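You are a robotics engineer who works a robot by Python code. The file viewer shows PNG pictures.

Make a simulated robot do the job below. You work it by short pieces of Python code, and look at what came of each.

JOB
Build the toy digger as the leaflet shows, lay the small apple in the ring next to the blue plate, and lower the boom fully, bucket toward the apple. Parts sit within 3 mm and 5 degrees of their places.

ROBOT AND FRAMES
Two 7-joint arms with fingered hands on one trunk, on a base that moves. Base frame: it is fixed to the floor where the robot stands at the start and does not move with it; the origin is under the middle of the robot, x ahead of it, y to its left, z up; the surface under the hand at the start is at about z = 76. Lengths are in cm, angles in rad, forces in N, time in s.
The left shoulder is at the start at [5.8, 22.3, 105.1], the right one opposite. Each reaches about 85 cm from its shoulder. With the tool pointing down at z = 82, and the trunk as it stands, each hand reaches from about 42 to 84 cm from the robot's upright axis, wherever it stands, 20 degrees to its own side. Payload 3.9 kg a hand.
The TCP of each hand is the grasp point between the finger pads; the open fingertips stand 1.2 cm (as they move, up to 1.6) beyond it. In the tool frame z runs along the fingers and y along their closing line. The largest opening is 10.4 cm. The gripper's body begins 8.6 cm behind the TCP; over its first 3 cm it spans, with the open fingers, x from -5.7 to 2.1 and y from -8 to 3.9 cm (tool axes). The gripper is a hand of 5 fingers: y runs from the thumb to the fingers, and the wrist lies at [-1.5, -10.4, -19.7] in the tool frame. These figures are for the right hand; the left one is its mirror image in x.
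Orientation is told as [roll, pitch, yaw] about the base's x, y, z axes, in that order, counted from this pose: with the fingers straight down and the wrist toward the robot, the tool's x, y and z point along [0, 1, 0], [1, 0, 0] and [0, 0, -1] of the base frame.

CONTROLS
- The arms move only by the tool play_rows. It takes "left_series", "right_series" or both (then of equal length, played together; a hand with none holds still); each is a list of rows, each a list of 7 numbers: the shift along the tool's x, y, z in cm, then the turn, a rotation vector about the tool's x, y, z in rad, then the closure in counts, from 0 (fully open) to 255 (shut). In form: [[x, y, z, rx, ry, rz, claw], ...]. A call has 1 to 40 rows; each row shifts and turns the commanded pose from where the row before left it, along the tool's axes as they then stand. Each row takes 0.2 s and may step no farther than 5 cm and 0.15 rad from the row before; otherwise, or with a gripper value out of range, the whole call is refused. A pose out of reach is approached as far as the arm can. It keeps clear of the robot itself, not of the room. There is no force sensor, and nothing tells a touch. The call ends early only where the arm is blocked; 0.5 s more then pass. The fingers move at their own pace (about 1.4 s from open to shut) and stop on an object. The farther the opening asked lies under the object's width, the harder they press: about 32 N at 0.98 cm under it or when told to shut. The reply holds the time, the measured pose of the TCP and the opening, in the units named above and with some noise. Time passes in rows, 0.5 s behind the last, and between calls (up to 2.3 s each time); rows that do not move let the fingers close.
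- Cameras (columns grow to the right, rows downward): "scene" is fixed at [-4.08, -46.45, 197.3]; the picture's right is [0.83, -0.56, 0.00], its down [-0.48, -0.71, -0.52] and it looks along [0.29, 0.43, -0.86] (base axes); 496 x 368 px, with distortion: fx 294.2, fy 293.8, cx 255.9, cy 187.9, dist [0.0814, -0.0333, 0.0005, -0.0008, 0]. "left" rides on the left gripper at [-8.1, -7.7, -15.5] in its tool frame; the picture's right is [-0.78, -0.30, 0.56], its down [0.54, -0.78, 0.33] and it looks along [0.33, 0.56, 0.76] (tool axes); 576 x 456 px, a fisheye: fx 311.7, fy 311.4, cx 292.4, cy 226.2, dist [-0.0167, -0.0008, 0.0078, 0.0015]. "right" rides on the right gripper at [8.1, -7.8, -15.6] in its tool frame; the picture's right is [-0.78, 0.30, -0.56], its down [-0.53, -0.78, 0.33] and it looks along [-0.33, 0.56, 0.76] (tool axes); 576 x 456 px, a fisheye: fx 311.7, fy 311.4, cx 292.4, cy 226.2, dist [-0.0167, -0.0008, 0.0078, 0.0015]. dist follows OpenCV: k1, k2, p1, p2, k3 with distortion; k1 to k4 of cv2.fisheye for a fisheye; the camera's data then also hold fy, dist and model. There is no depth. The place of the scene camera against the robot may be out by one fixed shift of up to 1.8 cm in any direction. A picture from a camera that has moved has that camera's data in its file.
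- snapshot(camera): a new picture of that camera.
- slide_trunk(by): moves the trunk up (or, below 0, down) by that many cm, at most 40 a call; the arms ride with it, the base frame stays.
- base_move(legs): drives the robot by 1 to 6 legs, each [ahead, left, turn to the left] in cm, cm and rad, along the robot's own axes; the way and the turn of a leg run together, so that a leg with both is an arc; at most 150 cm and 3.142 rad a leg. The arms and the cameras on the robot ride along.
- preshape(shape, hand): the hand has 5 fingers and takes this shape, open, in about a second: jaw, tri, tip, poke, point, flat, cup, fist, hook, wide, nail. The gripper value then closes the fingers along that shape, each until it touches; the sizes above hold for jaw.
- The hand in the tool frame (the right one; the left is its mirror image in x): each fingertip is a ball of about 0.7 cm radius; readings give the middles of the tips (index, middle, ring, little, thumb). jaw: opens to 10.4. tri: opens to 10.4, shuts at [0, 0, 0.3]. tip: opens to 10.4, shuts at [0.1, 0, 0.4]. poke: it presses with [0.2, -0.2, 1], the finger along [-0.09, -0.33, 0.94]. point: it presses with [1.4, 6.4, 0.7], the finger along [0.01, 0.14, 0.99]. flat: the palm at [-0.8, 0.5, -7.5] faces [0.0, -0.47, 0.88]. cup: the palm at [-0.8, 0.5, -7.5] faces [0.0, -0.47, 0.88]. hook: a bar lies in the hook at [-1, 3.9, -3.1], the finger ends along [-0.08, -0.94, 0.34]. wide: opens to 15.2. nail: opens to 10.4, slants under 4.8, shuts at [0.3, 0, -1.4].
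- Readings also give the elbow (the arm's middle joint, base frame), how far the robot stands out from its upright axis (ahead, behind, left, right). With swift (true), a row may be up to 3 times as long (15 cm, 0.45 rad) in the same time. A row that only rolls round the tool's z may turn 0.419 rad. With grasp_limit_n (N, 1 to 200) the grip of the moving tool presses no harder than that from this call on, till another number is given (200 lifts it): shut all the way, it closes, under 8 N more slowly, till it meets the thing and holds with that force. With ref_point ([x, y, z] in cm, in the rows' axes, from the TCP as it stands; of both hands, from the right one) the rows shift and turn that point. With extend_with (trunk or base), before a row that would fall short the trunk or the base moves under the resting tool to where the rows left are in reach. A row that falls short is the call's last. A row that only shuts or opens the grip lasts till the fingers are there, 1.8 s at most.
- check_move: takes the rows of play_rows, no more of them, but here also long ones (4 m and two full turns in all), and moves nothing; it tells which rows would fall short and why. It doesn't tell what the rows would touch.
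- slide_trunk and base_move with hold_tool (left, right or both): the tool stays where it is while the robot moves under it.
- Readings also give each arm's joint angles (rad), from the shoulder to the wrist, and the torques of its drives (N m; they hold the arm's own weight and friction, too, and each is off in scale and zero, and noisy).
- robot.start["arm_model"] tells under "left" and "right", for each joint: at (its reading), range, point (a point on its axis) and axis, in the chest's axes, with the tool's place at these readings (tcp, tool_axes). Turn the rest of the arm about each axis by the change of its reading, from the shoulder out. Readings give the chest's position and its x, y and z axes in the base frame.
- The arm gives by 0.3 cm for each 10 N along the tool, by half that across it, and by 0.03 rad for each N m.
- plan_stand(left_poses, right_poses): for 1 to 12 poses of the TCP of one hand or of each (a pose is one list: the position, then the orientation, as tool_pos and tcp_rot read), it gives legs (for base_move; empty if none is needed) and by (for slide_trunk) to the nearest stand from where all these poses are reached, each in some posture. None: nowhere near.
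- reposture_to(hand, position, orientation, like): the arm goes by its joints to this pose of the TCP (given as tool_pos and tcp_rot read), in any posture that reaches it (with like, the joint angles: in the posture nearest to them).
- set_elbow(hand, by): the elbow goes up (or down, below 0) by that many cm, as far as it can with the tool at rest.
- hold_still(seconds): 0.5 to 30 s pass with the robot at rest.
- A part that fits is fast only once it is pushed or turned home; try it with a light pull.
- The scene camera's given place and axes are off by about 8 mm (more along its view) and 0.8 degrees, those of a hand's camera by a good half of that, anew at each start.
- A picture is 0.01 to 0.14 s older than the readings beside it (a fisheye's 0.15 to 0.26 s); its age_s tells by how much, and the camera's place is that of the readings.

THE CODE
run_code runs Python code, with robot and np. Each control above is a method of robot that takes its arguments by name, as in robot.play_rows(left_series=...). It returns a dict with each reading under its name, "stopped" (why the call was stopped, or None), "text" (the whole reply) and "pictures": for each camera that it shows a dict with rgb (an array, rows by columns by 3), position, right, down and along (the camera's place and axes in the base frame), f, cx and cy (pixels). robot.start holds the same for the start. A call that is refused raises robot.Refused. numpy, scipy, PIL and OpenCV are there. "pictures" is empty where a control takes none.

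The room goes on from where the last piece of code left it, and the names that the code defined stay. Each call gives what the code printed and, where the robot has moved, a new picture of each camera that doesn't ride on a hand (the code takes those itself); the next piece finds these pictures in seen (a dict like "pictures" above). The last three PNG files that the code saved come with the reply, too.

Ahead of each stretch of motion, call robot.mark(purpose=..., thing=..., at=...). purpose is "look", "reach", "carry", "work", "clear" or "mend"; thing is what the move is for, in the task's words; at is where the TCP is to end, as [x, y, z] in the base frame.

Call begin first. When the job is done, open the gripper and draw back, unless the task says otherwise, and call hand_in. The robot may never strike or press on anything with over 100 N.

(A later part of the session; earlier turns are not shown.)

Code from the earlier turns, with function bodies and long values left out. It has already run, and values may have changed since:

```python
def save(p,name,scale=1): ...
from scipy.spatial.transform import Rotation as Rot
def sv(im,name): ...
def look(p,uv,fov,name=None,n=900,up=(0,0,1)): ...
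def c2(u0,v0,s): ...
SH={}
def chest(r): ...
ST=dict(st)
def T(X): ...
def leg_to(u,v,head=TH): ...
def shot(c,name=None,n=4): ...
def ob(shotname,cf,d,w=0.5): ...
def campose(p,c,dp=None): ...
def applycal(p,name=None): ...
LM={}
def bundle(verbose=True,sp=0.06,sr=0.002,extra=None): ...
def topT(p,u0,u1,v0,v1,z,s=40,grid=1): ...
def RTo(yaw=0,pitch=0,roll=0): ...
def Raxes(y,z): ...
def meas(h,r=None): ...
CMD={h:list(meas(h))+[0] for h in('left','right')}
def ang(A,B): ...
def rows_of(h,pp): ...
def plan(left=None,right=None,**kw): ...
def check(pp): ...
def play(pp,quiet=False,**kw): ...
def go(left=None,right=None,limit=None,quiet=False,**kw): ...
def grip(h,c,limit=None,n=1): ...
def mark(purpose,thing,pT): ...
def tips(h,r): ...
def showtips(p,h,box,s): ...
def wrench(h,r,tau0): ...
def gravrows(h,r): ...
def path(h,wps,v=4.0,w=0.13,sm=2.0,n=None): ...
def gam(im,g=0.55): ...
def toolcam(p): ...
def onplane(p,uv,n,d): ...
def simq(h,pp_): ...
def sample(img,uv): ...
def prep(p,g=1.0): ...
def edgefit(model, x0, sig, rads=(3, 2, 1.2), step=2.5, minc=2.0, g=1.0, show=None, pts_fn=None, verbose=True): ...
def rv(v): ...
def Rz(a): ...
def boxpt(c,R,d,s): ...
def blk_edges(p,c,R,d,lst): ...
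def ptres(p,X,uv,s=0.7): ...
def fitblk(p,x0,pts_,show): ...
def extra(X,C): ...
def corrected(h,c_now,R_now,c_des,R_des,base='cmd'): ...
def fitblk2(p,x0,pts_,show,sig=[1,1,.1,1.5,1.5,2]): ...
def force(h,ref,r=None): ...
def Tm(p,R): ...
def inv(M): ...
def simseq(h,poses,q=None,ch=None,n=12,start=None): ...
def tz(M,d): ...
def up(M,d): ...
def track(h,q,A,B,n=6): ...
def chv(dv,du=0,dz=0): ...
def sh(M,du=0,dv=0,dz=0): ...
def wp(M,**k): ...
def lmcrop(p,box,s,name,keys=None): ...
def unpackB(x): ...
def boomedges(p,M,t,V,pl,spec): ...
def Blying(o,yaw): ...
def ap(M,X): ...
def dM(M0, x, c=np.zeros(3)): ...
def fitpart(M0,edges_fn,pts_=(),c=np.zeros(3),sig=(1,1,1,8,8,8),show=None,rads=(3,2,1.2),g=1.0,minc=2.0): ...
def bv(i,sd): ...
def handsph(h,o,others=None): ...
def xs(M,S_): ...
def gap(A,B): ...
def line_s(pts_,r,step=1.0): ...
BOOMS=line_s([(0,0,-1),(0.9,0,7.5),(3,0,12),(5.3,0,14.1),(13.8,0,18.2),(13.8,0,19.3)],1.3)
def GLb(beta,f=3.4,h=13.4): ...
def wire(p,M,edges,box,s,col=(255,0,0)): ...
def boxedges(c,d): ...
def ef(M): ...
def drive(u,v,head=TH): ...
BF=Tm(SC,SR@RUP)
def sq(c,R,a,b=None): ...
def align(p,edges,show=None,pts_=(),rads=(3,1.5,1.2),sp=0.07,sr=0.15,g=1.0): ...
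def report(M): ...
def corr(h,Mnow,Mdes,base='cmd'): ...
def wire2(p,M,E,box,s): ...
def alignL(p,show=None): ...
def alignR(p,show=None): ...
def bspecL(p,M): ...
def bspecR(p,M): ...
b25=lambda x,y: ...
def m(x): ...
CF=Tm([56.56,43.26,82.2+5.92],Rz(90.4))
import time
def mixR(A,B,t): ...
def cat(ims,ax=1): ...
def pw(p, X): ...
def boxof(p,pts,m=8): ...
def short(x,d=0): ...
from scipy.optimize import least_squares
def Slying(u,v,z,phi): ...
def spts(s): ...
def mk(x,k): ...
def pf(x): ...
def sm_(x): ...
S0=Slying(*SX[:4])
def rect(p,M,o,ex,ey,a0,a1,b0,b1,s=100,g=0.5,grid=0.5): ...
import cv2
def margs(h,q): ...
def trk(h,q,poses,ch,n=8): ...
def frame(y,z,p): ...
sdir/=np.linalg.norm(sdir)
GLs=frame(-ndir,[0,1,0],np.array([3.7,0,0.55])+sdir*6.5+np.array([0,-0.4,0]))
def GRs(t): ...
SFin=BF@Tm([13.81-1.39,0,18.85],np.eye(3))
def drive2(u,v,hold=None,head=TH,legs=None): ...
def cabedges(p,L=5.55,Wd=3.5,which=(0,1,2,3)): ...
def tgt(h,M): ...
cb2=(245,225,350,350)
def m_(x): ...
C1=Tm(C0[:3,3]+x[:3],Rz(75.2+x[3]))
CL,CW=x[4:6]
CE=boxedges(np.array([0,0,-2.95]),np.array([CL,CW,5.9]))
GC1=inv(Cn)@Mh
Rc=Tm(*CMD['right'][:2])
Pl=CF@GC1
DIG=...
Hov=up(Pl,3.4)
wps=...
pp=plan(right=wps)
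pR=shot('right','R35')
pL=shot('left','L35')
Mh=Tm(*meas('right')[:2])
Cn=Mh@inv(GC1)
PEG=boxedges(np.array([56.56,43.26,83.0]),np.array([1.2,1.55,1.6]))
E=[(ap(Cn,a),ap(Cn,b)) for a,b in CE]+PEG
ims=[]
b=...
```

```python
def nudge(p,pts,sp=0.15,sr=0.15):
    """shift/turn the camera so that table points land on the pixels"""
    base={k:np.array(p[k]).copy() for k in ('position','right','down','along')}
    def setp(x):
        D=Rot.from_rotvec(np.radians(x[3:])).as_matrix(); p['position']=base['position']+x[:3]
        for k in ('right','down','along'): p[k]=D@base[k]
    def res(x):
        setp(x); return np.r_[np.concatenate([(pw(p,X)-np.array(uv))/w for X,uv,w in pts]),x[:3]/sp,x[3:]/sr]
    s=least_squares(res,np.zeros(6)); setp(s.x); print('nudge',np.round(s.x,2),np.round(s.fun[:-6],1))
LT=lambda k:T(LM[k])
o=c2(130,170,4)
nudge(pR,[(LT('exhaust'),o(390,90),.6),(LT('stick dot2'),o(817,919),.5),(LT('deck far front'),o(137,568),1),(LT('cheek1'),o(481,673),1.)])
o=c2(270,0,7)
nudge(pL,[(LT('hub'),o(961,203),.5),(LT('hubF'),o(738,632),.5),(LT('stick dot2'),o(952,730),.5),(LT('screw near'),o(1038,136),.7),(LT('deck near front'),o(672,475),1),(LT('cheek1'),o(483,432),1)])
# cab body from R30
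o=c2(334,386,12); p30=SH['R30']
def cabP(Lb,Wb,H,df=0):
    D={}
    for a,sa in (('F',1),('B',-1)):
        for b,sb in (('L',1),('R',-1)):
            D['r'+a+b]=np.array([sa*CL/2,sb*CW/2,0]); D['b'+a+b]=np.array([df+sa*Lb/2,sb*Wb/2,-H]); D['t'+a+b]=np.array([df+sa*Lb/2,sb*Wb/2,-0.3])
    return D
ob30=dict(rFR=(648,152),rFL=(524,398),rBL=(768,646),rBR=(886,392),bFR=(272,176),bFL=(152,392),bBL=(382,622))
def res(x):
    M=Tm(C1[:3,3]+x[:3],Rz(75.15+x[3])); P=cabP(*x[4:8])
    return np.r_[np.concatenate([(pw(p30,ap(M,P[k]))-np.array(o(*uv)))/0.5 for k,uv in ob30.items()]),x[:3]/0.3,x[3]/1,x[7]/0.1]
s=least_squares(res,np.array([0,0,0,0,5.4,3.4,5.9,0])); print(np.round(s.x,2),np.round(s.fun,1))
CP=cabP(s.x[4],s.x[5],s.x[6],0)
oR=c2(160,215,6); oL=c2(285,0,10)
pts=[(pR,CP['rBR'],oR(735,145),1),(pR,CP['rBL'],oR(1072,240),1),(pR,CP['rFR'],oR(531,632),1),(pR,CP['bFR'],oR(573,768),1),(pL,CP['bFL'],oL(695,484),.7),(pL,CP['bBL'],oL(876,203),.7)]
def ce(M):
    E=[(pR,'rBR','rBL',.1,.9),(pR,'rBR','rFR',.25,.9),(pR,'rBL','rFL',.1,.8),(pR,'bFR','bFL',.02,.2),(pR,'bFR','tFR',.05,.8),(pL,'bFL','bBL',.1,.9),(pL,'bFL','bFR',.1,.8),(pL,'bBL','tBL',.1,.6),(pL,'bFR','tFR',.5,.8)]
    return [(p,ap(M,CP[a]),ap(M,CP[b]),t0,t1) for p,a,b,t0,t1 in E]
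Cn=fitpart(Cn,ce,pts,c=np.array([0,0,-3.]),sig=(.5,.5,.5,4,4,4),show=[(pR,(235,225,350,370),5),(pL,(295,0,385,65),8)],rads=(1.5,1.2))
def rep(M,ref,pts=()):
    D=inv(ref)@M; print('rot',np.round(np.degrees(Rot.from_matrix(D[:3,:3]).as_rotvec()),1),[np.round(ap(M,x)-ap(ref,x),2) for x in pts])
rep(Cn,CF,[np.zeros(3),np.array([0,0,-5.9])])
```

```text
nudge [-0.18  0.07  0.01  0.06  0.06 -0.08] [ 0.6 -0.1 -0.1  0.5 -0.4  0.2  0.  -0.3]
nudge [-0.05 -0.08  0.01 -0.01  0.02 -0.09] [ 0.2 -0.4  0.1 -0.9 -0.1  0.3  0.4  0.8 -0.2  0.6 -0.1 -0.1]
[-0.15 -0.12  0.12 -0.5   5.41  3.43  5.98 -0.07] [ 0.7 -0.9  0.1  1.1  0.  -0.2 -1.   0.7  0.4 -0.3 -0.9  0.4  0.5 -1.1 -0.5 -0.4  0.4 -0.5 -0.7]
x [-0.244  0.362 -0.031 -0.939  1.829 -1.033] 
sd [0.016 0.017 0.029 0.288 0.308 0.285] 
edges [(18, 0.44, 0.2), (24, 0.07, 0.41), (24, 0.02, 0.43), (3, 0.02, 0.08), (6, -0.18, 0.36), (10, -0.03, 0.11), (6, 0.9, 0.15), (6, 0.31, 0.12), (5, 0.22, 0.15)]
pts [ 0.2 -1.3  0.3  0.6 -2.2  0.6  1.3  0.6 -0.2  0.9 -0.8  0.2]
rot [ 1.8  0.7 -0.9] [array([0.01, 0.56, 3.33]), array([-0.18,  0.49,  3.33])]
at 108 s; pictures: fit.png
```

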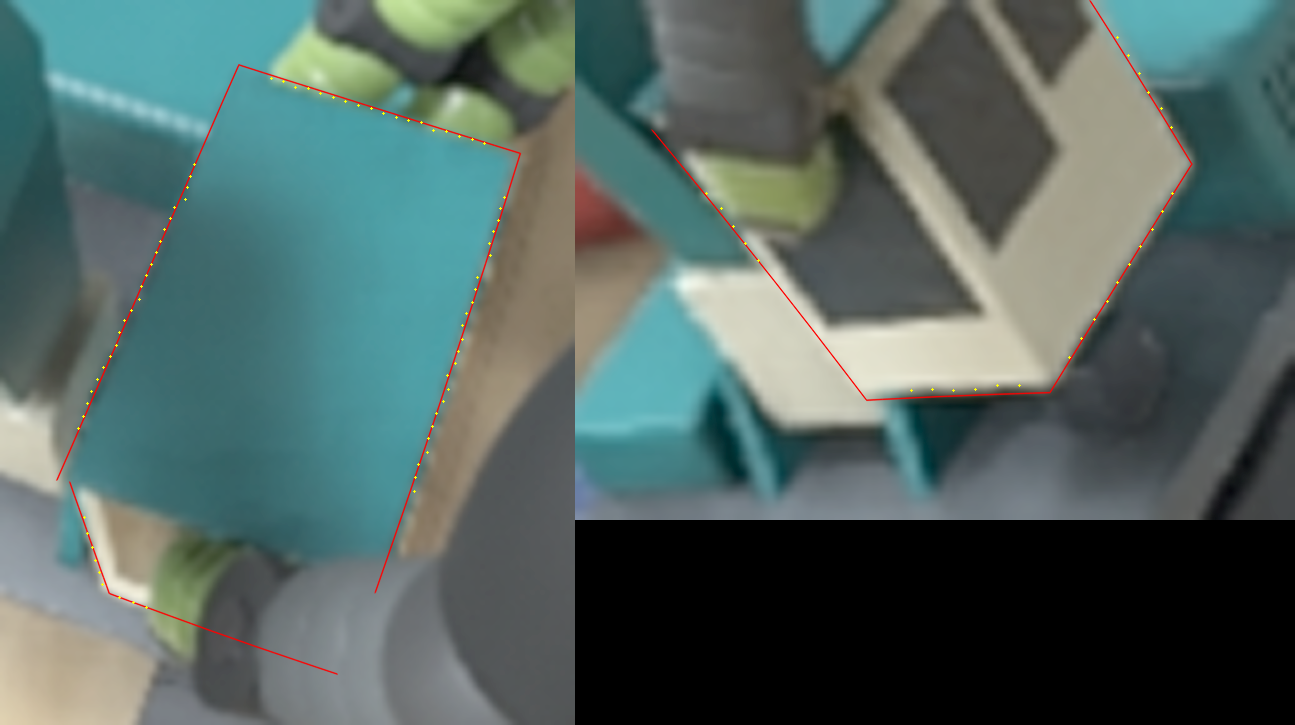

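```python
def cabP2(d):
    L,Wd,Lb,Wb,H=d; D={}
    for a,sa in (('F',1),('B',-1)):
        for b,sb in (('L',1),('R',-1)):
            D['r'+a+b]=np.array([sa*L/2,sb*Wd/2,0]); D['b'+a+b]=np.array([sa*Lb/2,sb*Wb/2,-H]); D['t'+a+b]=np.array([sa*Lb/2,sb*Wb/2,-0.3])
    return D
Cb=Cn.copy(); p32=SH['R32b']; p31=SH['R31']
def poses(x):
    Mn=dM(Cb,x[:6],np.array([0,0,-3.])); H=x[10]
    M32=Tm([C1[0,3]+x[11],C1[1,3]+x[12],75.7+H+x[13]],Rz(75.15+x[14]))
    M30=sh(M32,*x[15:18])
    return Mn,M32,M30
def mm(x):
    P=cabP2(x[6:11]); Mn,M32,M30=poses(x)
    E=[(pR,Mn,'rBR','rBL',.1,.9),(pR,Mn,'rBR','rFR',.25,.9),(pR,Mn,'rBL','rFL',.1,.8),(pR,Mn,'rFR','rFL',.12,.33),(pR,Mn,'bFR','bFL',.02,.2),(pR,Mn,'bFR','tFR',.05,.8),(pL,Mn,'bFL','bBL',.1,.9),(pL,Mn,'bFL','bFR',.1,.8),(pL,Mn,'bBL','tBL',.1,.6),(pL,Mn,'bFR','tFR',.5,.8),
       (p32,M32,'rBR','rBL',.1,.9),(p32,M32,'rBR','rFR',.1,.9),(p32,M32,'rBL','rFL',.1,.9),(p32,M32,'rFR','rFL',.1,.8),(p32,M32,'bFR','bFL',.05,.5),(p32,M32,'bFR','tFR',.05,.8),
       (p30,M30,'rBR','rBL',.1,.9),(p30,M30,'rBR','rFR',.1,.9),(p30,M30,'rBL','rFL',.1,.9),(p30,M30,'rFR','rFL',.1,.9),(p30,M30,'bFR','bFL',.1,.9),(p30,M30,'bFR','tFR',.1,.9),(p30,M30,'bFL','bBL',.1,.9),(p30,M30,'bBL','tBL',.1,.9)]
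    return [(p,ap(M,P[a]),ap(M,P[b]),t0,t1) for p,M,a,b,t0,t1 in E]
x0=np.r_[np.zeros(6),CL,CW,5.35,3.4,5.95,0,0,0,0,-.15,-.12,.0]
x=edgefit(mm,x0,np.r_[.5,.5,.5,4,4,4,.3,.3,.3,.3,.3,.3,.3,.1,2,.2,.2,.2],rads=(2,1.2),show=[(pR,(235,225,350,370),4),(pL,(295,0,385,65),6),(p32,cb2,4),(p30,(334,386,416,447),6)])
Cn=poses(x)[0]; CD=x[6:11].copy(); CP=cabP2(CD)
CF=Tm([56.56,43.26,82.2+CD[4]],Rz(90.4))
rep(Cn,CF,[np.zeros(3),np.array([0,0,-5.9])])
```

```text
x [-0.019  0.013 -0.095  1.239  0.614  0.25   5.656  3.61   5.291  3.559  5.809 -0.008 -0.046 -0.011  0.213 -0.144 -0.034  0.201] 
sd [0.018 0.024 0.049 0.238 0.34  0.339 0.019 0.014 0.038 0.025 0.038 0.007 0.023 0.044 0.24  0.035 0.102 0.095] 
edges [(18, 0.08, 0.19), (23, 0.02, 0.37), (23, -0.02, 0.36), (5, 0.09, 0.41), (3, 0.01, 0.09), (7, -0.1, 0.27), (10, 0.01, 0.11), (6, 0.12, 0.16), (7, 0.02, 0.56), (5, 0.11, 0.11), (18, 0.0, 0.12), (28, 0.03, 0.12), (28, 0.1, 0.2), (18, -0.06, 0.35), (8, 0.17, 0.22), (6, 0.16, 0.13), (7, -0.09, 0.05), (8, 0.18, 0.08), (9, 0.03, 0.05), (7, 0.21, 0.1), (7, -0.09, 0.05), (2, 0.09, 0.14), (8, 0.23, 0.12), (8, -0.2, 0.58)]
rot [ 2.4 -0.6 -0.7] [array([0.02, 0.51, 3.34]), array([-0.23,  0.57,  3.35])]
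at 108 s; pictures: fit.png
```

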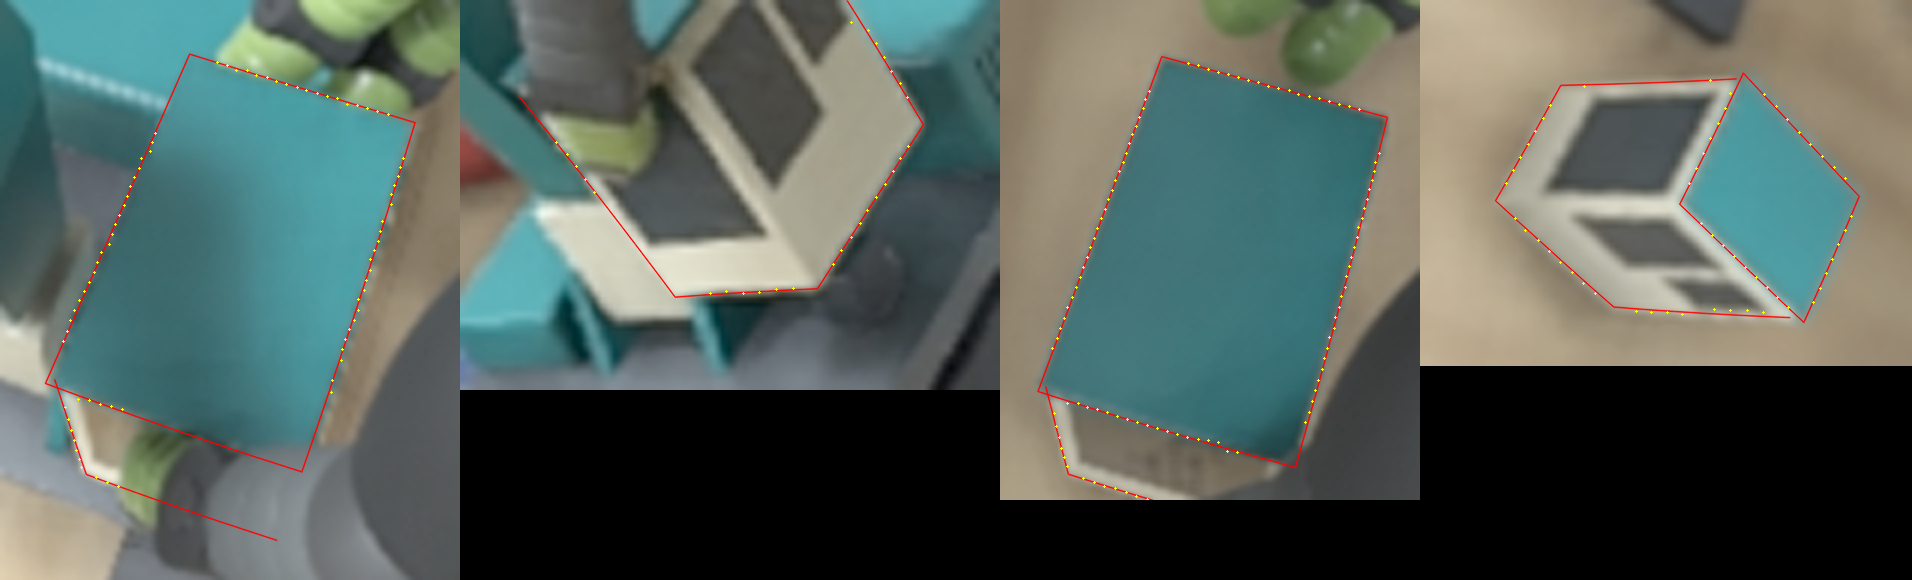

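```python
Cm=Cn.copy(); Cm[:3,:3]=mixR(Cn,Cb,0.4); Cm[:3,3]=0.6*Cn[:3,3]+0.4*(Cb[:3,3]+[0,0,-0.1])
Gt=corr('right',Cm,CF); print(short(Gt))
ref=dict(ST)
GC2=inv(Cm)@Tm(*meas('right')[:2])
r=go(right=[wp(up(Gt,2.3),v=1.0),wp(up(Gt,1.0),v=0.5)])
force('right',ref)
pL2=shot('left','L36'); pR2=shot('right','R36')
for k in ('position','right','down','along'): pL2[k]=pL[k]
Cn=Tm(*meas('right')[:2])@inv(GC2); rep(Cn,CF,[np.zeros(3),np.array([0,0,-5.9])])
CE=boxedges(np.array([0,0,-CD[4]/2]),np.array([CD[2],CD[3],CD[4]]))
sv(wire(pL2,Cn,CE,(285,0,400,85),8),'a.png')
```

```text
arr(4, 4)
t 109.9 stopped None base [-6.04, 57.25, 0.123] chest [-4.19, 58.02, 105.47]
right T [56.31 42.79 88.58] rpyT [ 33.5   0.  -87.4] open 4.69 q [2.185, 0.335, -2.117, 1.874, -1.876, 1.681, 0.052] elbT [ 36.  27. 118.]
  err [-0.02  0.14  0.31] [ 0.26 -0.02 -0.  ] tq [10.52, -1.45, 3.09, -0.98, 0.54, -0.5, -0.42]
F(table) [-1.6 -3.3  9.3] M [ 0.24 -0.37  0.43] at(tool) [ 2.5 -2.8 -0. ]
rot [-0.   0.  -0.1] [array([-0.17, -0.02,  1.34]), array([-0.17, -0.02,  1.34])]
at 110 s; pictures: scene, a.png
```

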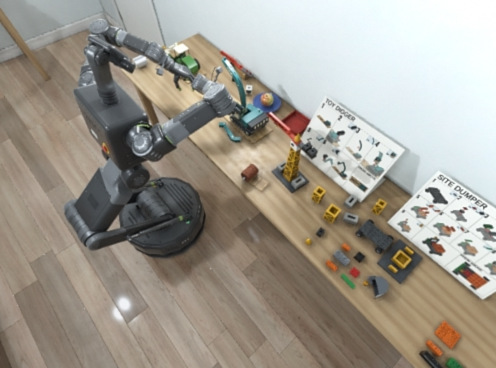

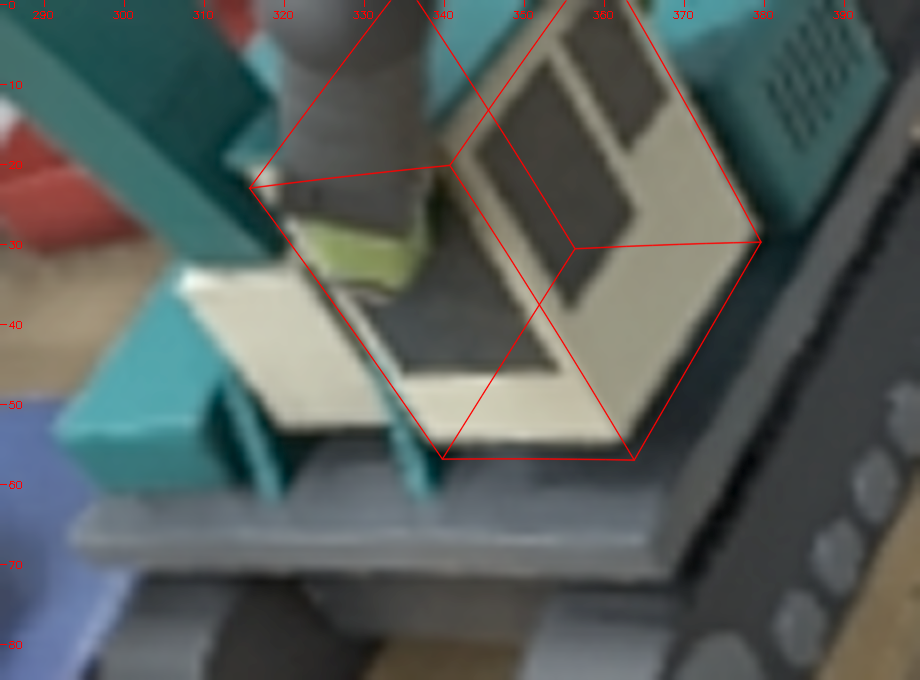

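```python
pR2=shot('right','R37'); pL2=shot('left','L37')
for k in ('position','right','down','along'): pL2[k]=pL[k]
lmcrop(pR2,(130,150,380,456),4,'b.png',keys=['exhaust','stick dot2','deck far front','cheek1','sock2','sock1','deck near front','ring'])
sv(wire(pR2,Cn,CE,(235,220,350,370),7),'c.png')
```

```text
at 110 s; pictures: b.png, c.png
```

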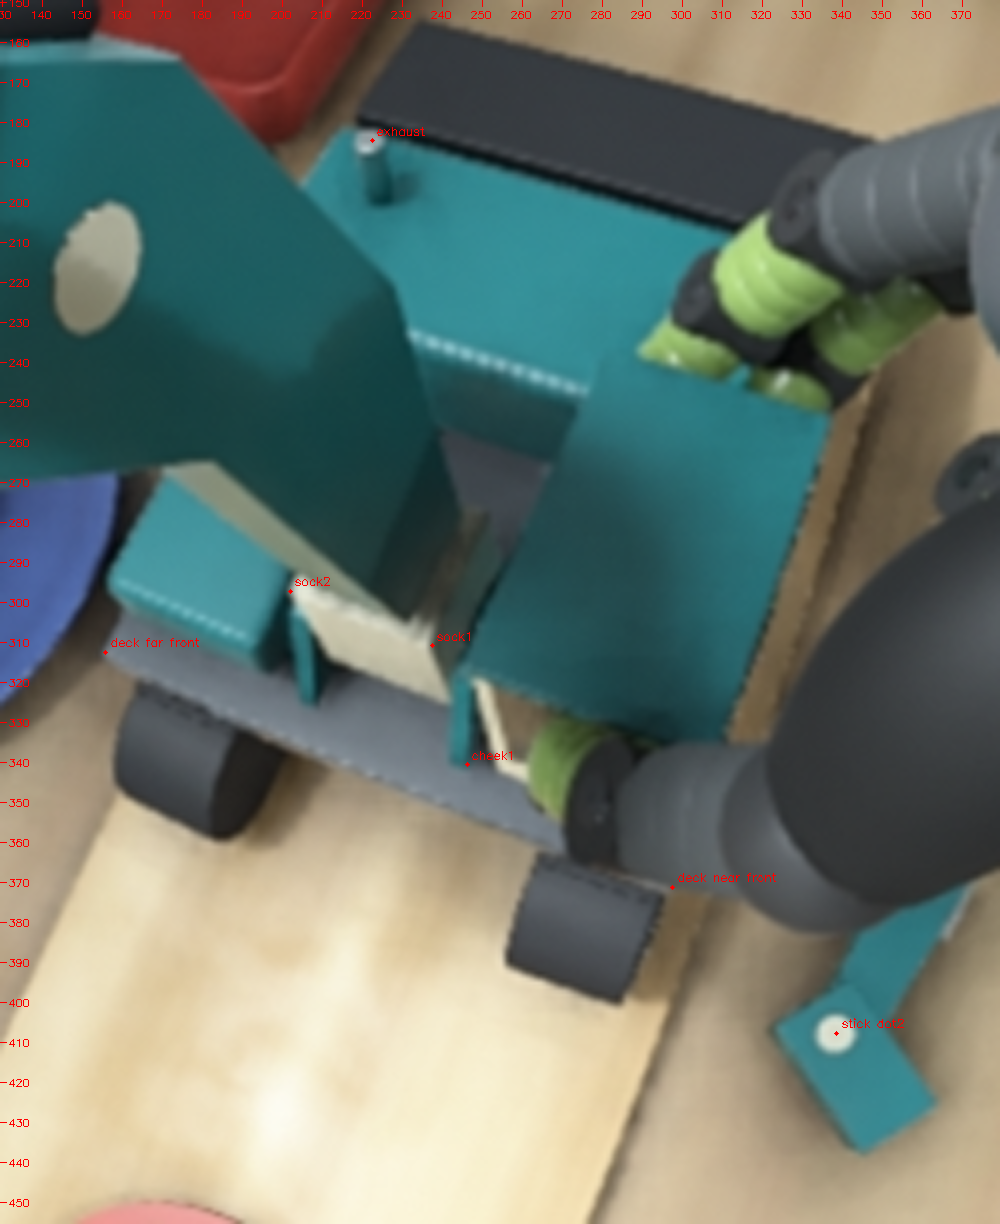

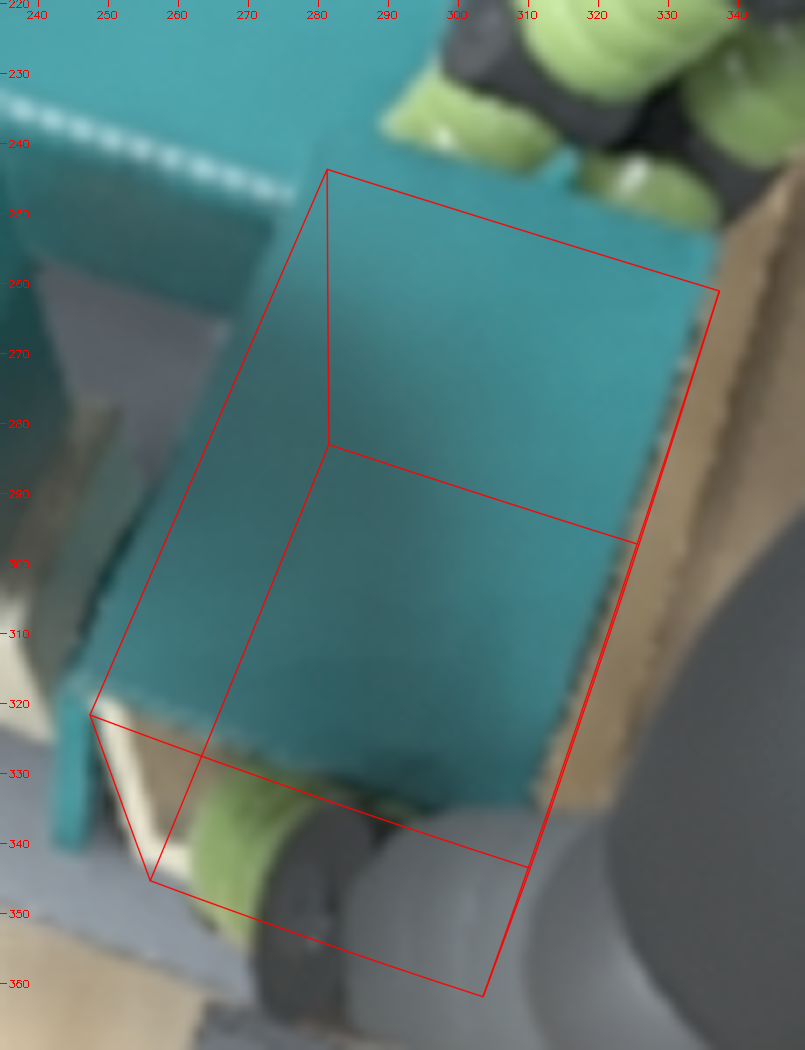

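```python
o=c2(130,150,4)
nudge(pR2,[(LT('exhaust'),o(370,141),.6),(LT('stick dot2'),o(835,1034),.5),(LT('deck far front'),o(103,650),1),(LT('cheek1'),o(466,768),1.)])
def ce2(pR,pL):
    def f(M):
        E=[(pR,'rBR','rBL',.15,.9),(pR,'rBR','rFR',.2,.9),(pR,'rBL','rFL',.1,.8),(pR,'rFR','rFL',.12,.33),(pR,'bFR','bFL',.02,.12),(pR,'bFR','tFR',.05,.8),(pL,'bFL','bBL',.1,.9),(pL,'bFL','bFR',.1,.9),(pL,'bBL','tBL',.1,.9),(pL,'bFR','tFR',.4,.8)]
        return [(p,ap(M,CP[a]),ap(M,CP[b]),t0,t1) for p,a,b,t0,t1 in E]
    return f
oR=c2(235,220,7); oL=c2(285,0,8)
pts=[(pR2,CP['rBL'],oR(725,238),1),(pR2,CP['rFR'],oR(78,675),1),(pR2,CP['bFR'],oR(148,866),1),(pL2,CP['bFL'],oL(626,443),.7),(pL2,CP['bBL'],oL(763,232),.7),(pL2,CP['bFR'],oL(430,441),1)]
Cn2=fitpart(Cn,ce2(pR2,pL2),pts,c=np.array([0,0,-3.]),sig=(.5,.5,.5,4,4,4),show=[(pR2,(235,220,350,370),5),(pL2,(300,0,390,65),8)],rads=(1.5,1.2))
rep(Cn2,CF,[np.zeros(3),np.array([0,0,-CD[4]])])
force('right',ref)
```

```text
nudge [-0.01 -0.04 -0.01 -0.01  0.01  0.01] [ 0.  -0.   0.   0.   0.2  0.7 -0.2 -0.6]
x [ 0.093 -0.193  0.228  1.597  0.364 -0.566] 
sd [0.017 0.017 0.026 0.221 0.308 0.295] 
edges [(15, 0.0, 0.2), (25, 0.21, 0.37), (24, -0.13, 0.64), (5, -0.01, 0.33), (2, -0.23, 0.15), (7, -0.15, 0.17), (9, -0.01, 0.1), (7, -0.02, 0.04), (7, 0.22, 0.08), (6, -0.18, 0.08)]
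pts [ 0.1  0.2 -1.5  1.5 -1.1 -0.7 -0.8 -0.5 -1.3 -0.3  0.2 -0.1]
rot [ 0.4 -1.6 -0.7] [array([-0.06, -0.29,  1.57]), array([-0.1 , -0.13,  1.57])]
F(table) [-1.6 -3.3  9.3] M [ 0.24 -0.37  0.43] at(tool) [ 2.5 -2.8 -0. ]
at 110 s; pictures: fit.png
```

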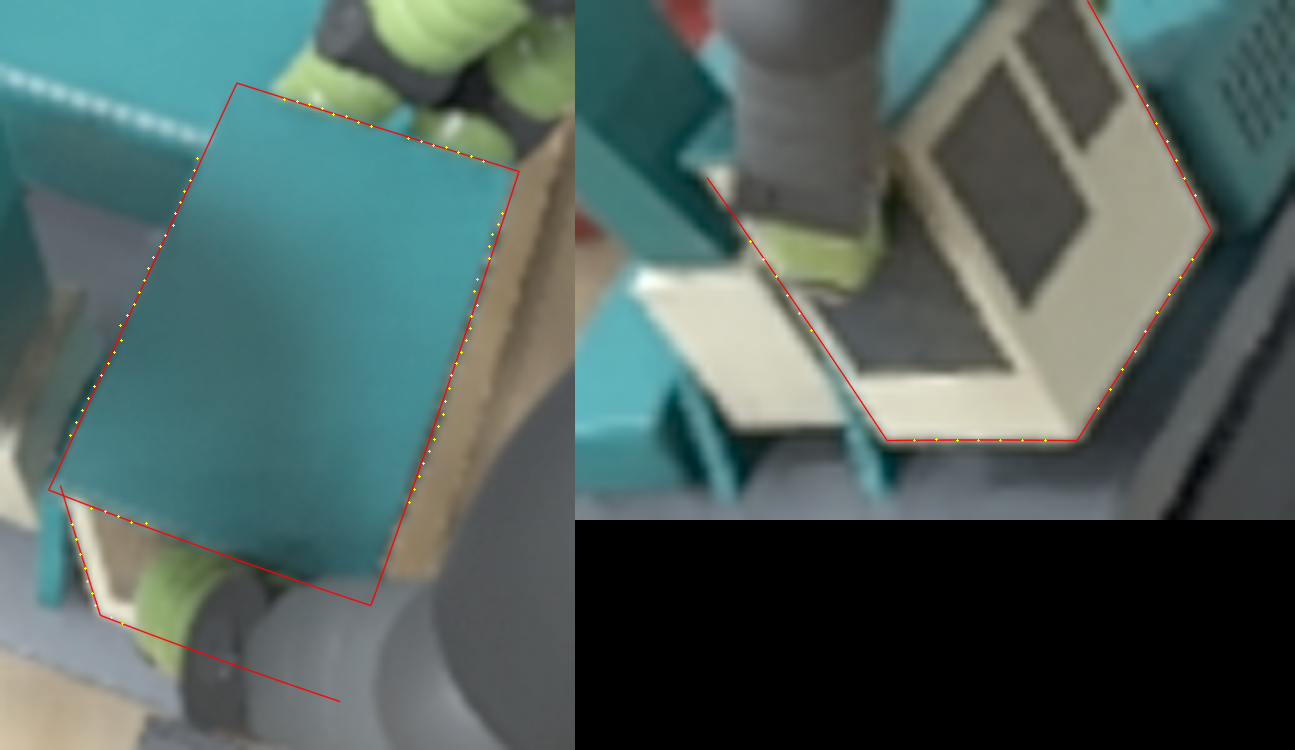

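```python
ims=[]
for k,uv,f in [('R31',(85,130),16),('R32b',(68,103),18),('R31',(35,75),20),('R32b',(25,55),16)]:
    ims.append(gam(look(SH[k],uv,f,n=600),0.8))
cat([cat(ims[:2]),cat(ims[2:])],0).save('a.png')
for k in ['R0','L0','R1','R2','R3','R4']:
    p=SH[k]; print(k,np.round(T(p['position']),1),np.round(pw(p,(76,-10,90))))
save(SH['R0'],'b.png',2)
```

```text
R0 [ 37.4   7.6 123.5] [312. 148.]
L0 [ 27.3  26.2 122.9] [426.  -8.]
R1 [ 38.2  74.5 123.5] [494. 318.]
R2 [ 32.4  75.7 100.7] [547. 588.]
R3 [31.8 75.5 93.1] [601. 599.]
R4 [34.5 81.1 96.8] [561. 615.]
at 110 s; pictures: a.png, b.png
```

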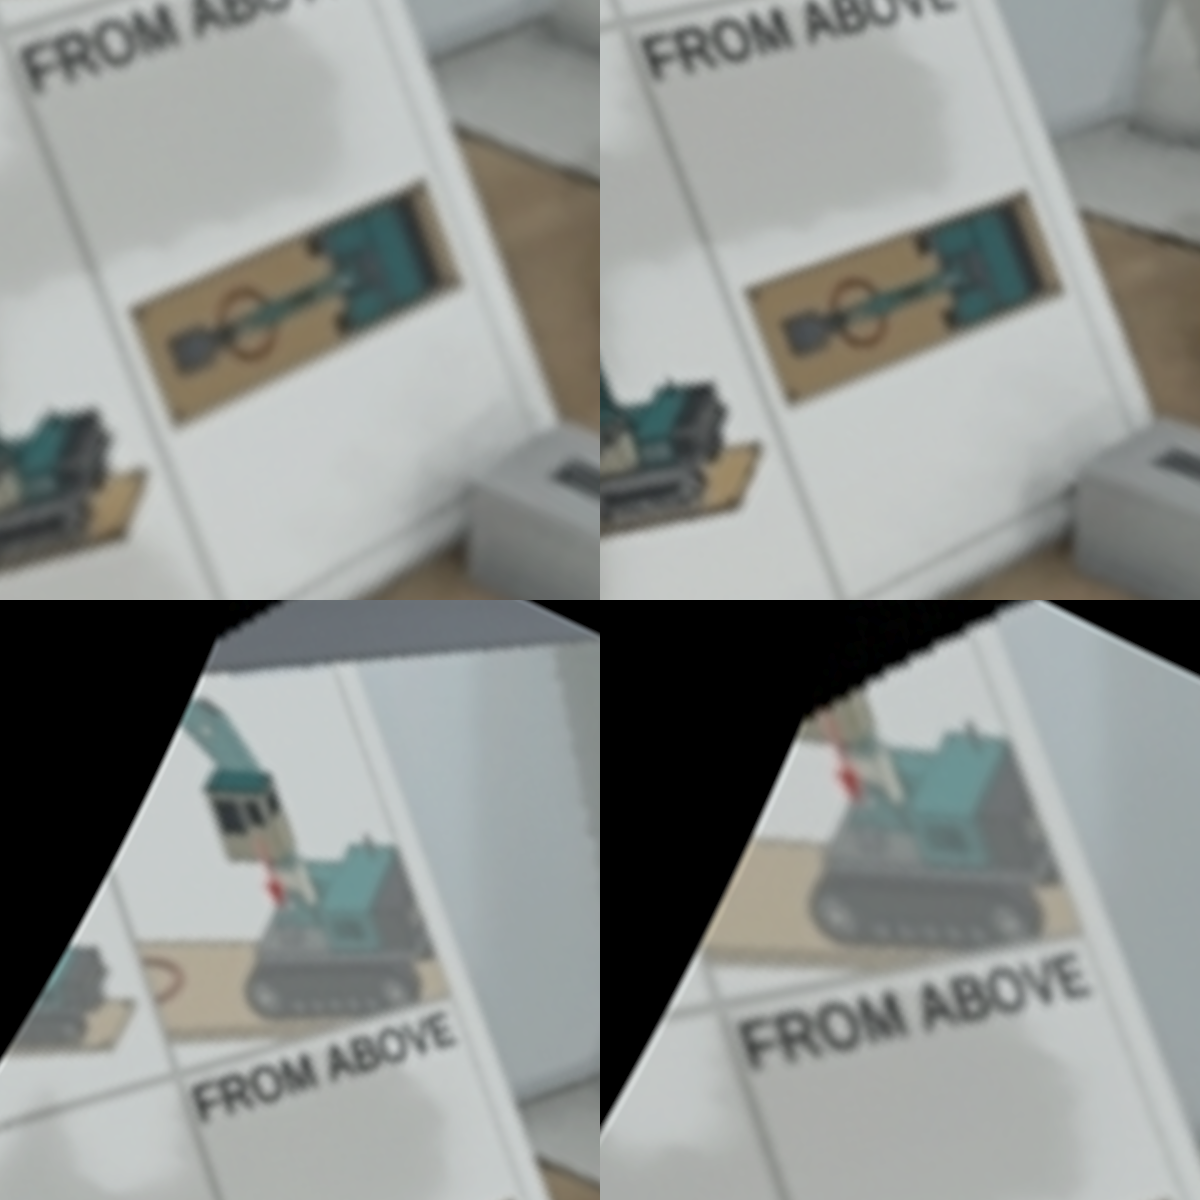

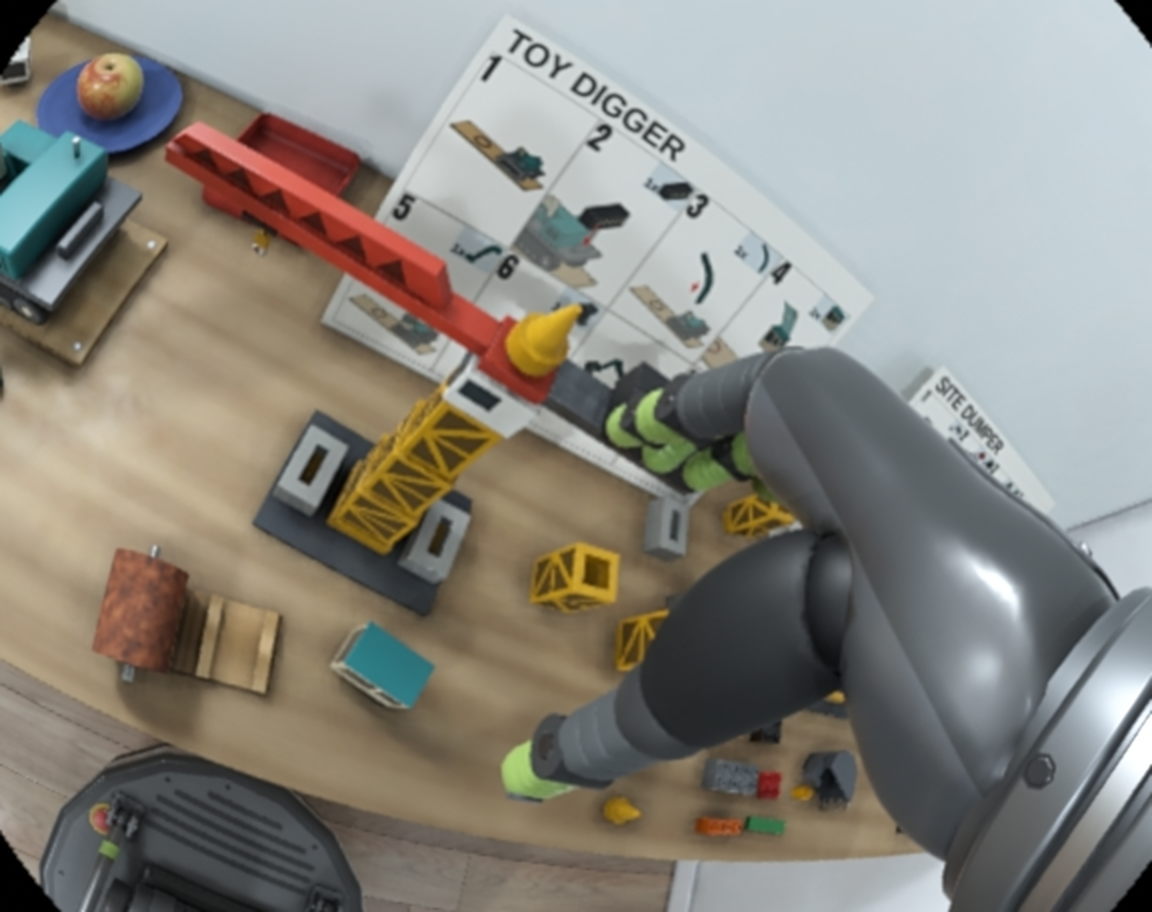

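```python
Gt2=sh(Gt,0.1,0.15)
r=go(right=[wp(up(Gt,1.7),v=0.6),wp(up(Gt2,1.9),v=0.4)])
force('right',ref)
def cabnow(tag,M0):
    pR_=shot('right','R'+tag); pL_=shot('left','L'+tag)
    for k in ('position','right','down','along'): pL_[k]=pL[k]
    # landmarks by template from R37
    pts=[]
    for k,w in (('exhaust',.6),('stick dot2',.5),('deck far front',.7),('cheek1',.7)):
        pts.append((LT(k),match(SH['R37'],pR_,LT(k)),w))
    nudge(pR_,pts)
    M=fitpart(M0,ce2(pR_,pL_),c=np.array([0,0,-3.]),sig=(.5,.5,.5,4,4,4),show=[(pR_,(235,220,350,370),4),(pL_,(300,0,390,75),8)],rads=(3,2,1.2))
    rep(M,CF,[np.zeros(3),np.array([0,0,-CD[4]])]); return M
def match(p0,p1,X,r=7,s=5,up_=4):
    a=pw(p0,X); b=pw(p1,X)
    def patch(p,c,r):
        g=np.array(p['rgb']).astype(np.float32)
        xs_=np.arange(-r,r+1e-6,1/up_); A,B=np.meshgrid(c[0]+xs_,c[1]+xs_)
        return cv2.remap(g,A.astype(np.float32),B.astype(np.float32),cv2.INTER_CUBIC)
    R_=cv2.matchTemplate(patch(p1,b,r+s),patch(p0,a,r),cv2.TM_CCOEFF_NORMED)
    j,i=np.unravel_index(R_.argmax(),R_.shape)
    return b+np.array([i,j])/up_-s
Cn3=cabnow('38',sh(CF,0,0.1,1.95))
```

```text
t 111.1 stopped None base [-6.04, 57.25, 0.123] chest [-4.05, 57.94, 105.54]
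right T [56.42 43.06 89.23] rpyT [ 33.1   0.  -87.4] open 4.74 q [2.196, 0.332, -2.108, 1.866, -1.862, 1.686, 0.038] elbT [ 36.  27. 118.]
  err [-0.01  0.26  0.06] [ 0.24  0.38 -0.  ] tq [15.36, -1.09, 4.82, -1.94, -0.6, 0.8, -0.13]
F(table) [ 0.5 -2.5 -0.4] M [ 0.4  -0.09  0.4 ] at(tool) [ -5.3   4.9 -20.7]
nudge [-0.14 -0.03 -0.11 -0.    0.07  0.04] [-0.2  0.  -0.4  0.1 -0.1  1.   1.2 -0.8]
x [-0.094 -0.043 -0.061 -0.787  0.695  0.309] 
sd [0.018 0.017 0.027 0.218 0.314 0.325] 
edges [(16, 0.12, 0.25), (24, 0.29, 0.48), (21, -0.01, 0.54), (5, -0.03, 0.26), (2, -0.11, 0.04), (6, -0.03, 0.13), (10, 0.01, 0.07), (7, 0.0, 0.13), (6, 0.15, 0.08), (4, -0.33, 0.39)]
rot [0.7 0.8 0.3] [array([-0.06,  0.1 ,  1.89]), array([-0.13,  0.02,  1.89])]
at 111 s; pictures: scene, fit.png
```

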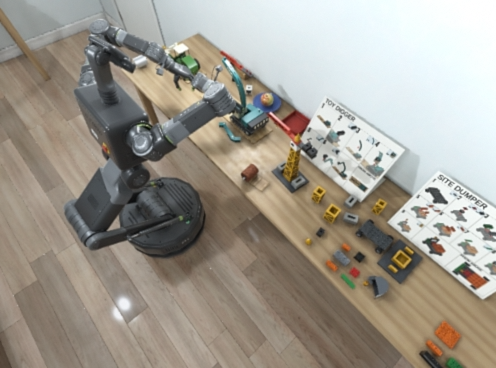

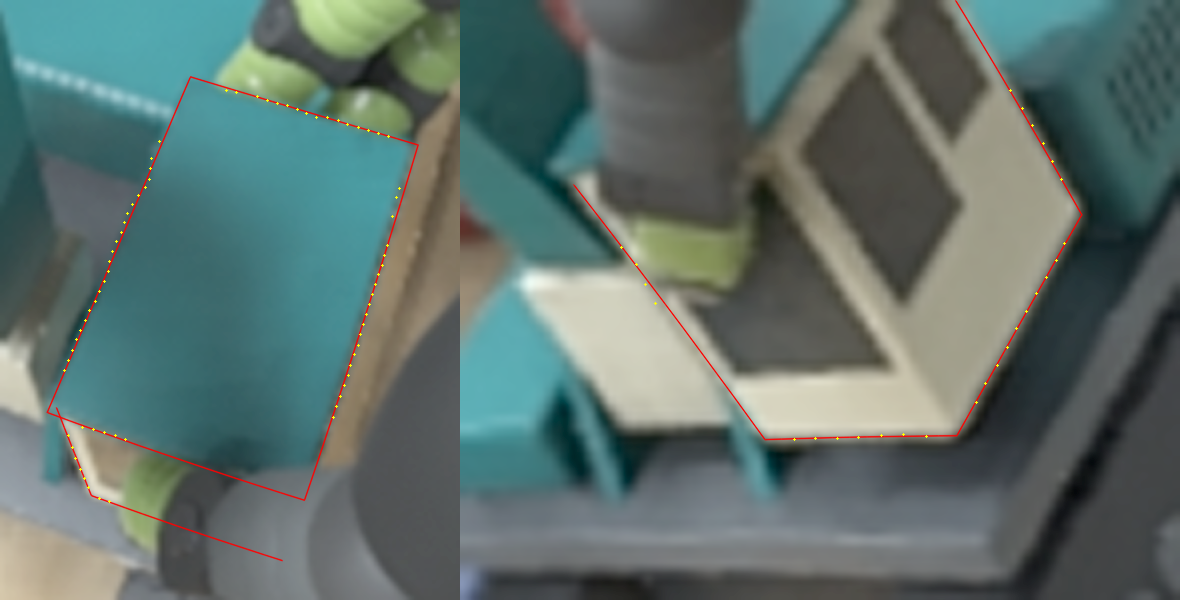

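```python
Gt3=sh(Gt2,0.06,0.13)
r=go(right=[wp(up(Gt3,1.75),v=0.3),wp(up(Gt3,1.0),v=0.35)])
force('right',ref)
Cn4=cabnow('39',sh(CF,0,0.05,1.3))
```

```text
t 112.4 stopped None base [-6.04, 57.25, 0.123] chest [-4.05, 57.93, 105.55]
right T [56.6  43.12 88.28] rpyT [ 33.1   0.  -87.4] open 4.65 q [2.176, 0.325, -2.115, 1.861, -1.874, 1.679, 0.049] elbT [ 36.  27. 117.]
  err [0.11 0.2  0.01] [ 0.24  0.38 -0.  ] tq [14.96, -0.98, 4.92, -2.34, -0.73, 0.68, -0.09]
F(table) [-1.7 -3.3  0.6] M [ 0.52 -0.18  0.6 ] at(tool) [ -3.   -9.8 -19.3]
nudge [-0.13 -0.02  0.04  0.03  0.04 -0.04] [-0.6  0.  -0.8  1.3 -0.7  0.6  2.6 -2. ]
x [ 0.018  0.042 -0.147 -0.822  0.434  0.545] 
sd [0.018 0.017 0.028 0.212 0.327 0.326] 
edges [(16, 0.21, 0.15), (24, 0.34, 0.45), (25, -0.04, 0.46), (5, 0.01, 0.23), (2, 0.02, 0.0), (6, 0.09, 0.13), (10, -0.2, 0.13), (7, -0.05, 0.04), (10, 0.07, 0.08), (5, 0.67, 0.33)]
rot [0.4 0.8 0.5] [array([0.04, 0.13, 1.15]), array([-0.  ,  0.05,  1.15])]
at 112 s; pictures: scene, fit.png
```

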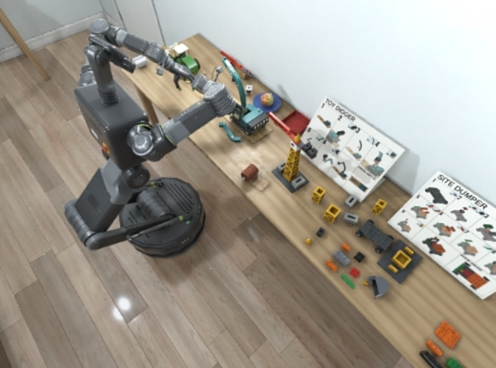

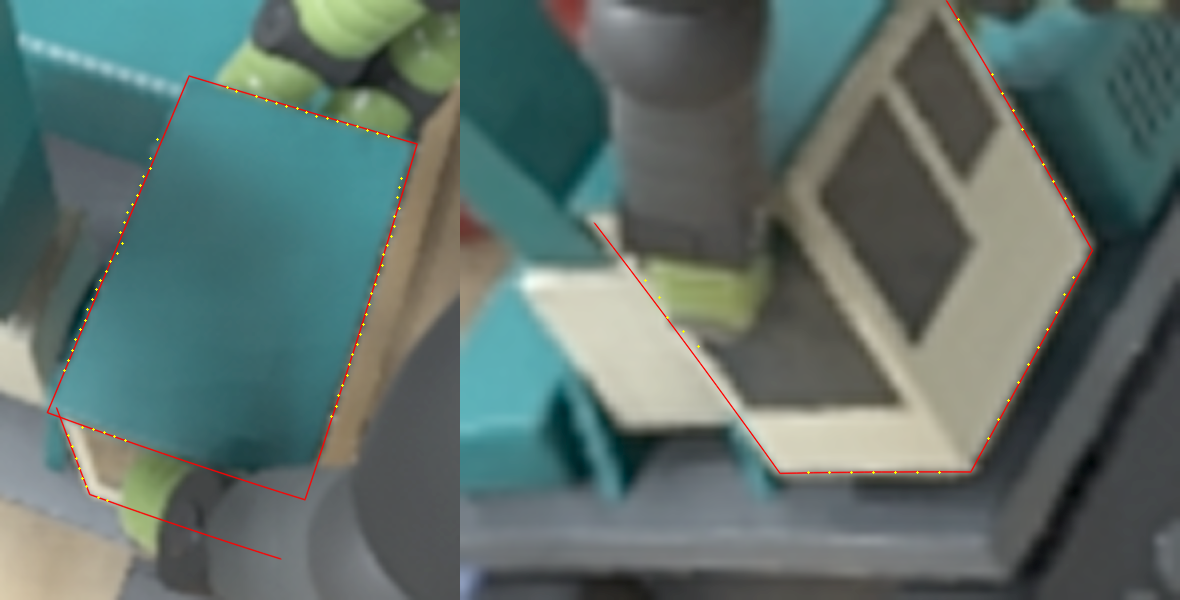

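```python
r=go(right=[wp(up(Gt3,0.0),v=0.5),wp(up(Gt3,-0.8),v=0.4)])
force('right',ref)
Cn5=cabnow('40',sh(CF,0,0.0,0.05))
```

```text
t 113.8 stopped None base [-6.04, 57.25, 0.123] chest [-4.35, 58.07, 105.54]
right T [56.43 43.15 87.27] rpyT [ 33.7  -0.1 -87.4] open 4.71 q [2.152, 0.318, -2.128, 1.859, -1.901, 1.672, 0.073] elbT [ 36.  27. 116.]
  err [-0.06  0.23  0.8 ] [ 0.21 -0.25 -0.  ] tq [7.69, -2.12, 2.11, -0.74, 0.76, -1.24, -0.41]
F(table) [-4.3 -5.7 16.6] M [ 0.64 -0.11  0.74] at(tool) [ 0.3 -4.2 -1.3]
nudge [-0.05 -0.08 -0.02  0.01  0.04  0.04] [-0.5  0.5 -0.5  0.9 -0.9  1.2  2.2 -2.8]
x [ 0.042  0.04   0.141 -0.084 -0.883  1.011] 
sd [0.022 0.021 0.035 0.252 0.374 0.385] 
edges [(17, 0.13, 0.18), (23, 0.64, 0.29), (18, -0.68, 0.47), (4, -0.33, 0.47), (2, -0.18, 0.21), (6, 0.18, 0.24), (9, -0.17, 0.11), (7, -0.37, 0.17), (11, -0.23, 0.17), (6, 0.5, 0.53)]
rot [-0.9  0.1  1. ] [array([-0.  ,  0.04,  0.19]), array([0.08, 0.04, 0.19])]
at 114 s; pictures: scene, fit.png
```

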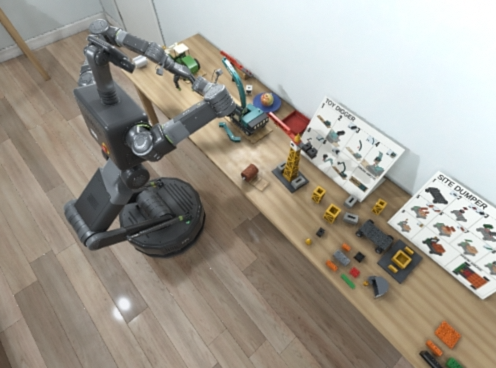

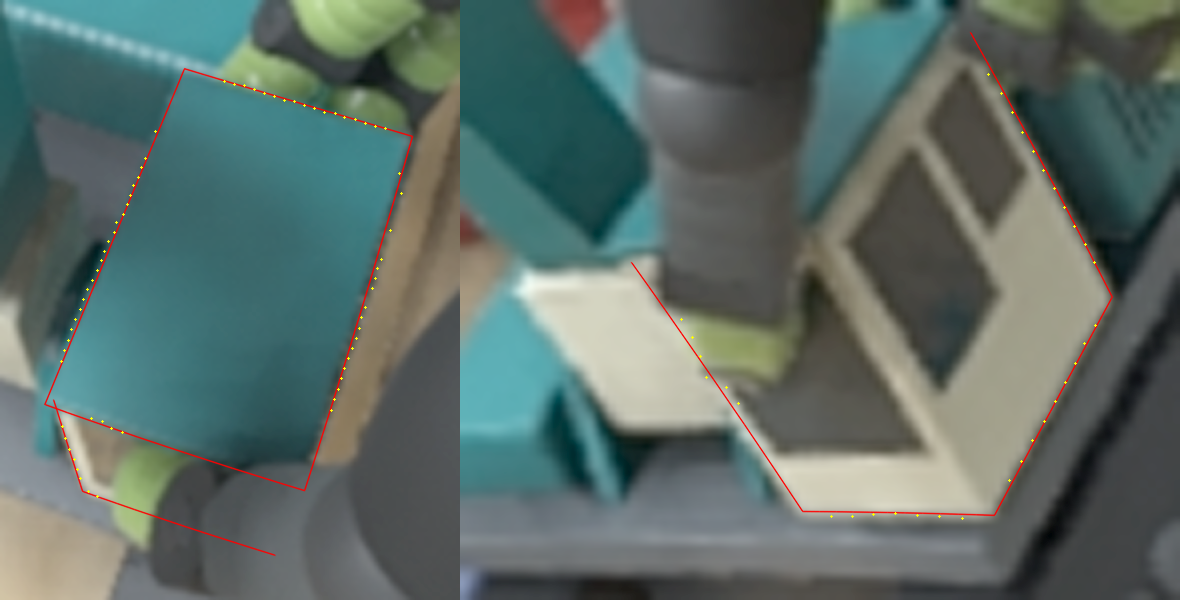

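```python
ch=chest(ST); qR=np.array(ST['right_joint angles']); qL=np.array(ST['left_joint angles'])
Rc=Tm(*CMD['right'][:2]); Lc=Tm(*CMD['left'][:2])
PkS=S0@GLs
qLp=trk('left',qL,[Lc,up(PkS,7),PkS,up(PkS,8)],ch)[0][-1]
Rret=sh(up(tz(Rc,-5),2),-5)
qRr=trk('right',qR,[Rc,Rret],ch)[0][-1]
GR=GRs(20); F=SFin@GR
rng=np.random.default_rng(0); res=[]
ENV=np.vstack([xs(BF,BOOMS),DIG,[[56.5,43.3,85.5,4]]])
HL=handsph('left',3,None); HR=handsph('right',5,None)
STK=np.array([(1.39,0,1,1.5)]+[tuple(np.array([3.7,0,.55])+sdir*t)+(1.2,) for t in np.arange(0,10.5,1.5)]+[(10,0,-9.5,1.5)])
def evalH(Hs,n=4):
    A=Hs@GLs; B=Hs@GR
    l=trk('left',qLp,[up(PkS,8),A],ch,n); 
    if l[2]>0.05: return None
    r_=trk('right',qRr,[Rret,tz(B,-6),B,sh(up(F,3),-6),F],ch,n)
    if r_[2]>0.05: return None
    g=min(gap(xs(A,HL),ENV)[0],gap(xs(B,HR),ENV)[0],gap(xs(Hs,STK),ENV)[0])
    m=min(margs('left',l[0][-1]).min(),margs('right',r_[0][0]).min(),margs('right',r_[0][1]).min())
    return l[3],r_[3],m,g,l[0][-1],r_[0][1]
t0=time.time()
while time.time()-t0<40:
    a=rng.uniform(0.2,1.0); R_=mixR(S0,SFin,rng.uniform(0,0.7))
    R_=Rot.from_rotvec(rng.normal(0,0.5,3)).as_matrix()@R_
    p=np.array([rng.uniform(40,50),rng.uniform(45,62),rng.uniform(92,108)])
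    Hs=Tm(p,R_); e=evalH(Hs)
    if e is not None and e[2]>0.2 and e[3]>4: res.append((e[0]+e[1],Hs,e))
res.sort(key=lambda x:x[0]); print(len(res))
for c,Hs,e in res[:8]:
    A=Hs@GLs; B=Hs@GR
    print(np.round(c,2),np.round(Hs[:3,3],1),np.round(e[:4],2),'Lz',np.round(A[:3,2],2),'Ly',np.round(A[:3,1],2),'Rz',np.round(B[:3,2],2),'Ry',np.round(B[:3,1],2))
print(gap(xs(GLs,HL),xs(GR,HR)))
```

```text
2
4.47 [48.9 55.7 97.7] [1.43 3.04 0.37 4.4 ] Lz [-0.93 -0.32 -0.19] Ly [ 0.37 -0.86 -0.35] Rz [ 0.1   0.28 -0.95] Ry [0.93 0.32 0.19]
4.49 [48.2 56.  95.4] [1.43 3.05 0.34 5.1 ] Lz [-0.94 -0.3  -0.18] Ly [ 0.35 -0.86 -0.37] Rz [ 0.08  0.3  -0.95] Ry [0.94 0.3  0.18]
(6.1, 2, 4)
at 114 s; pictures: none, as the robot has not moved
```

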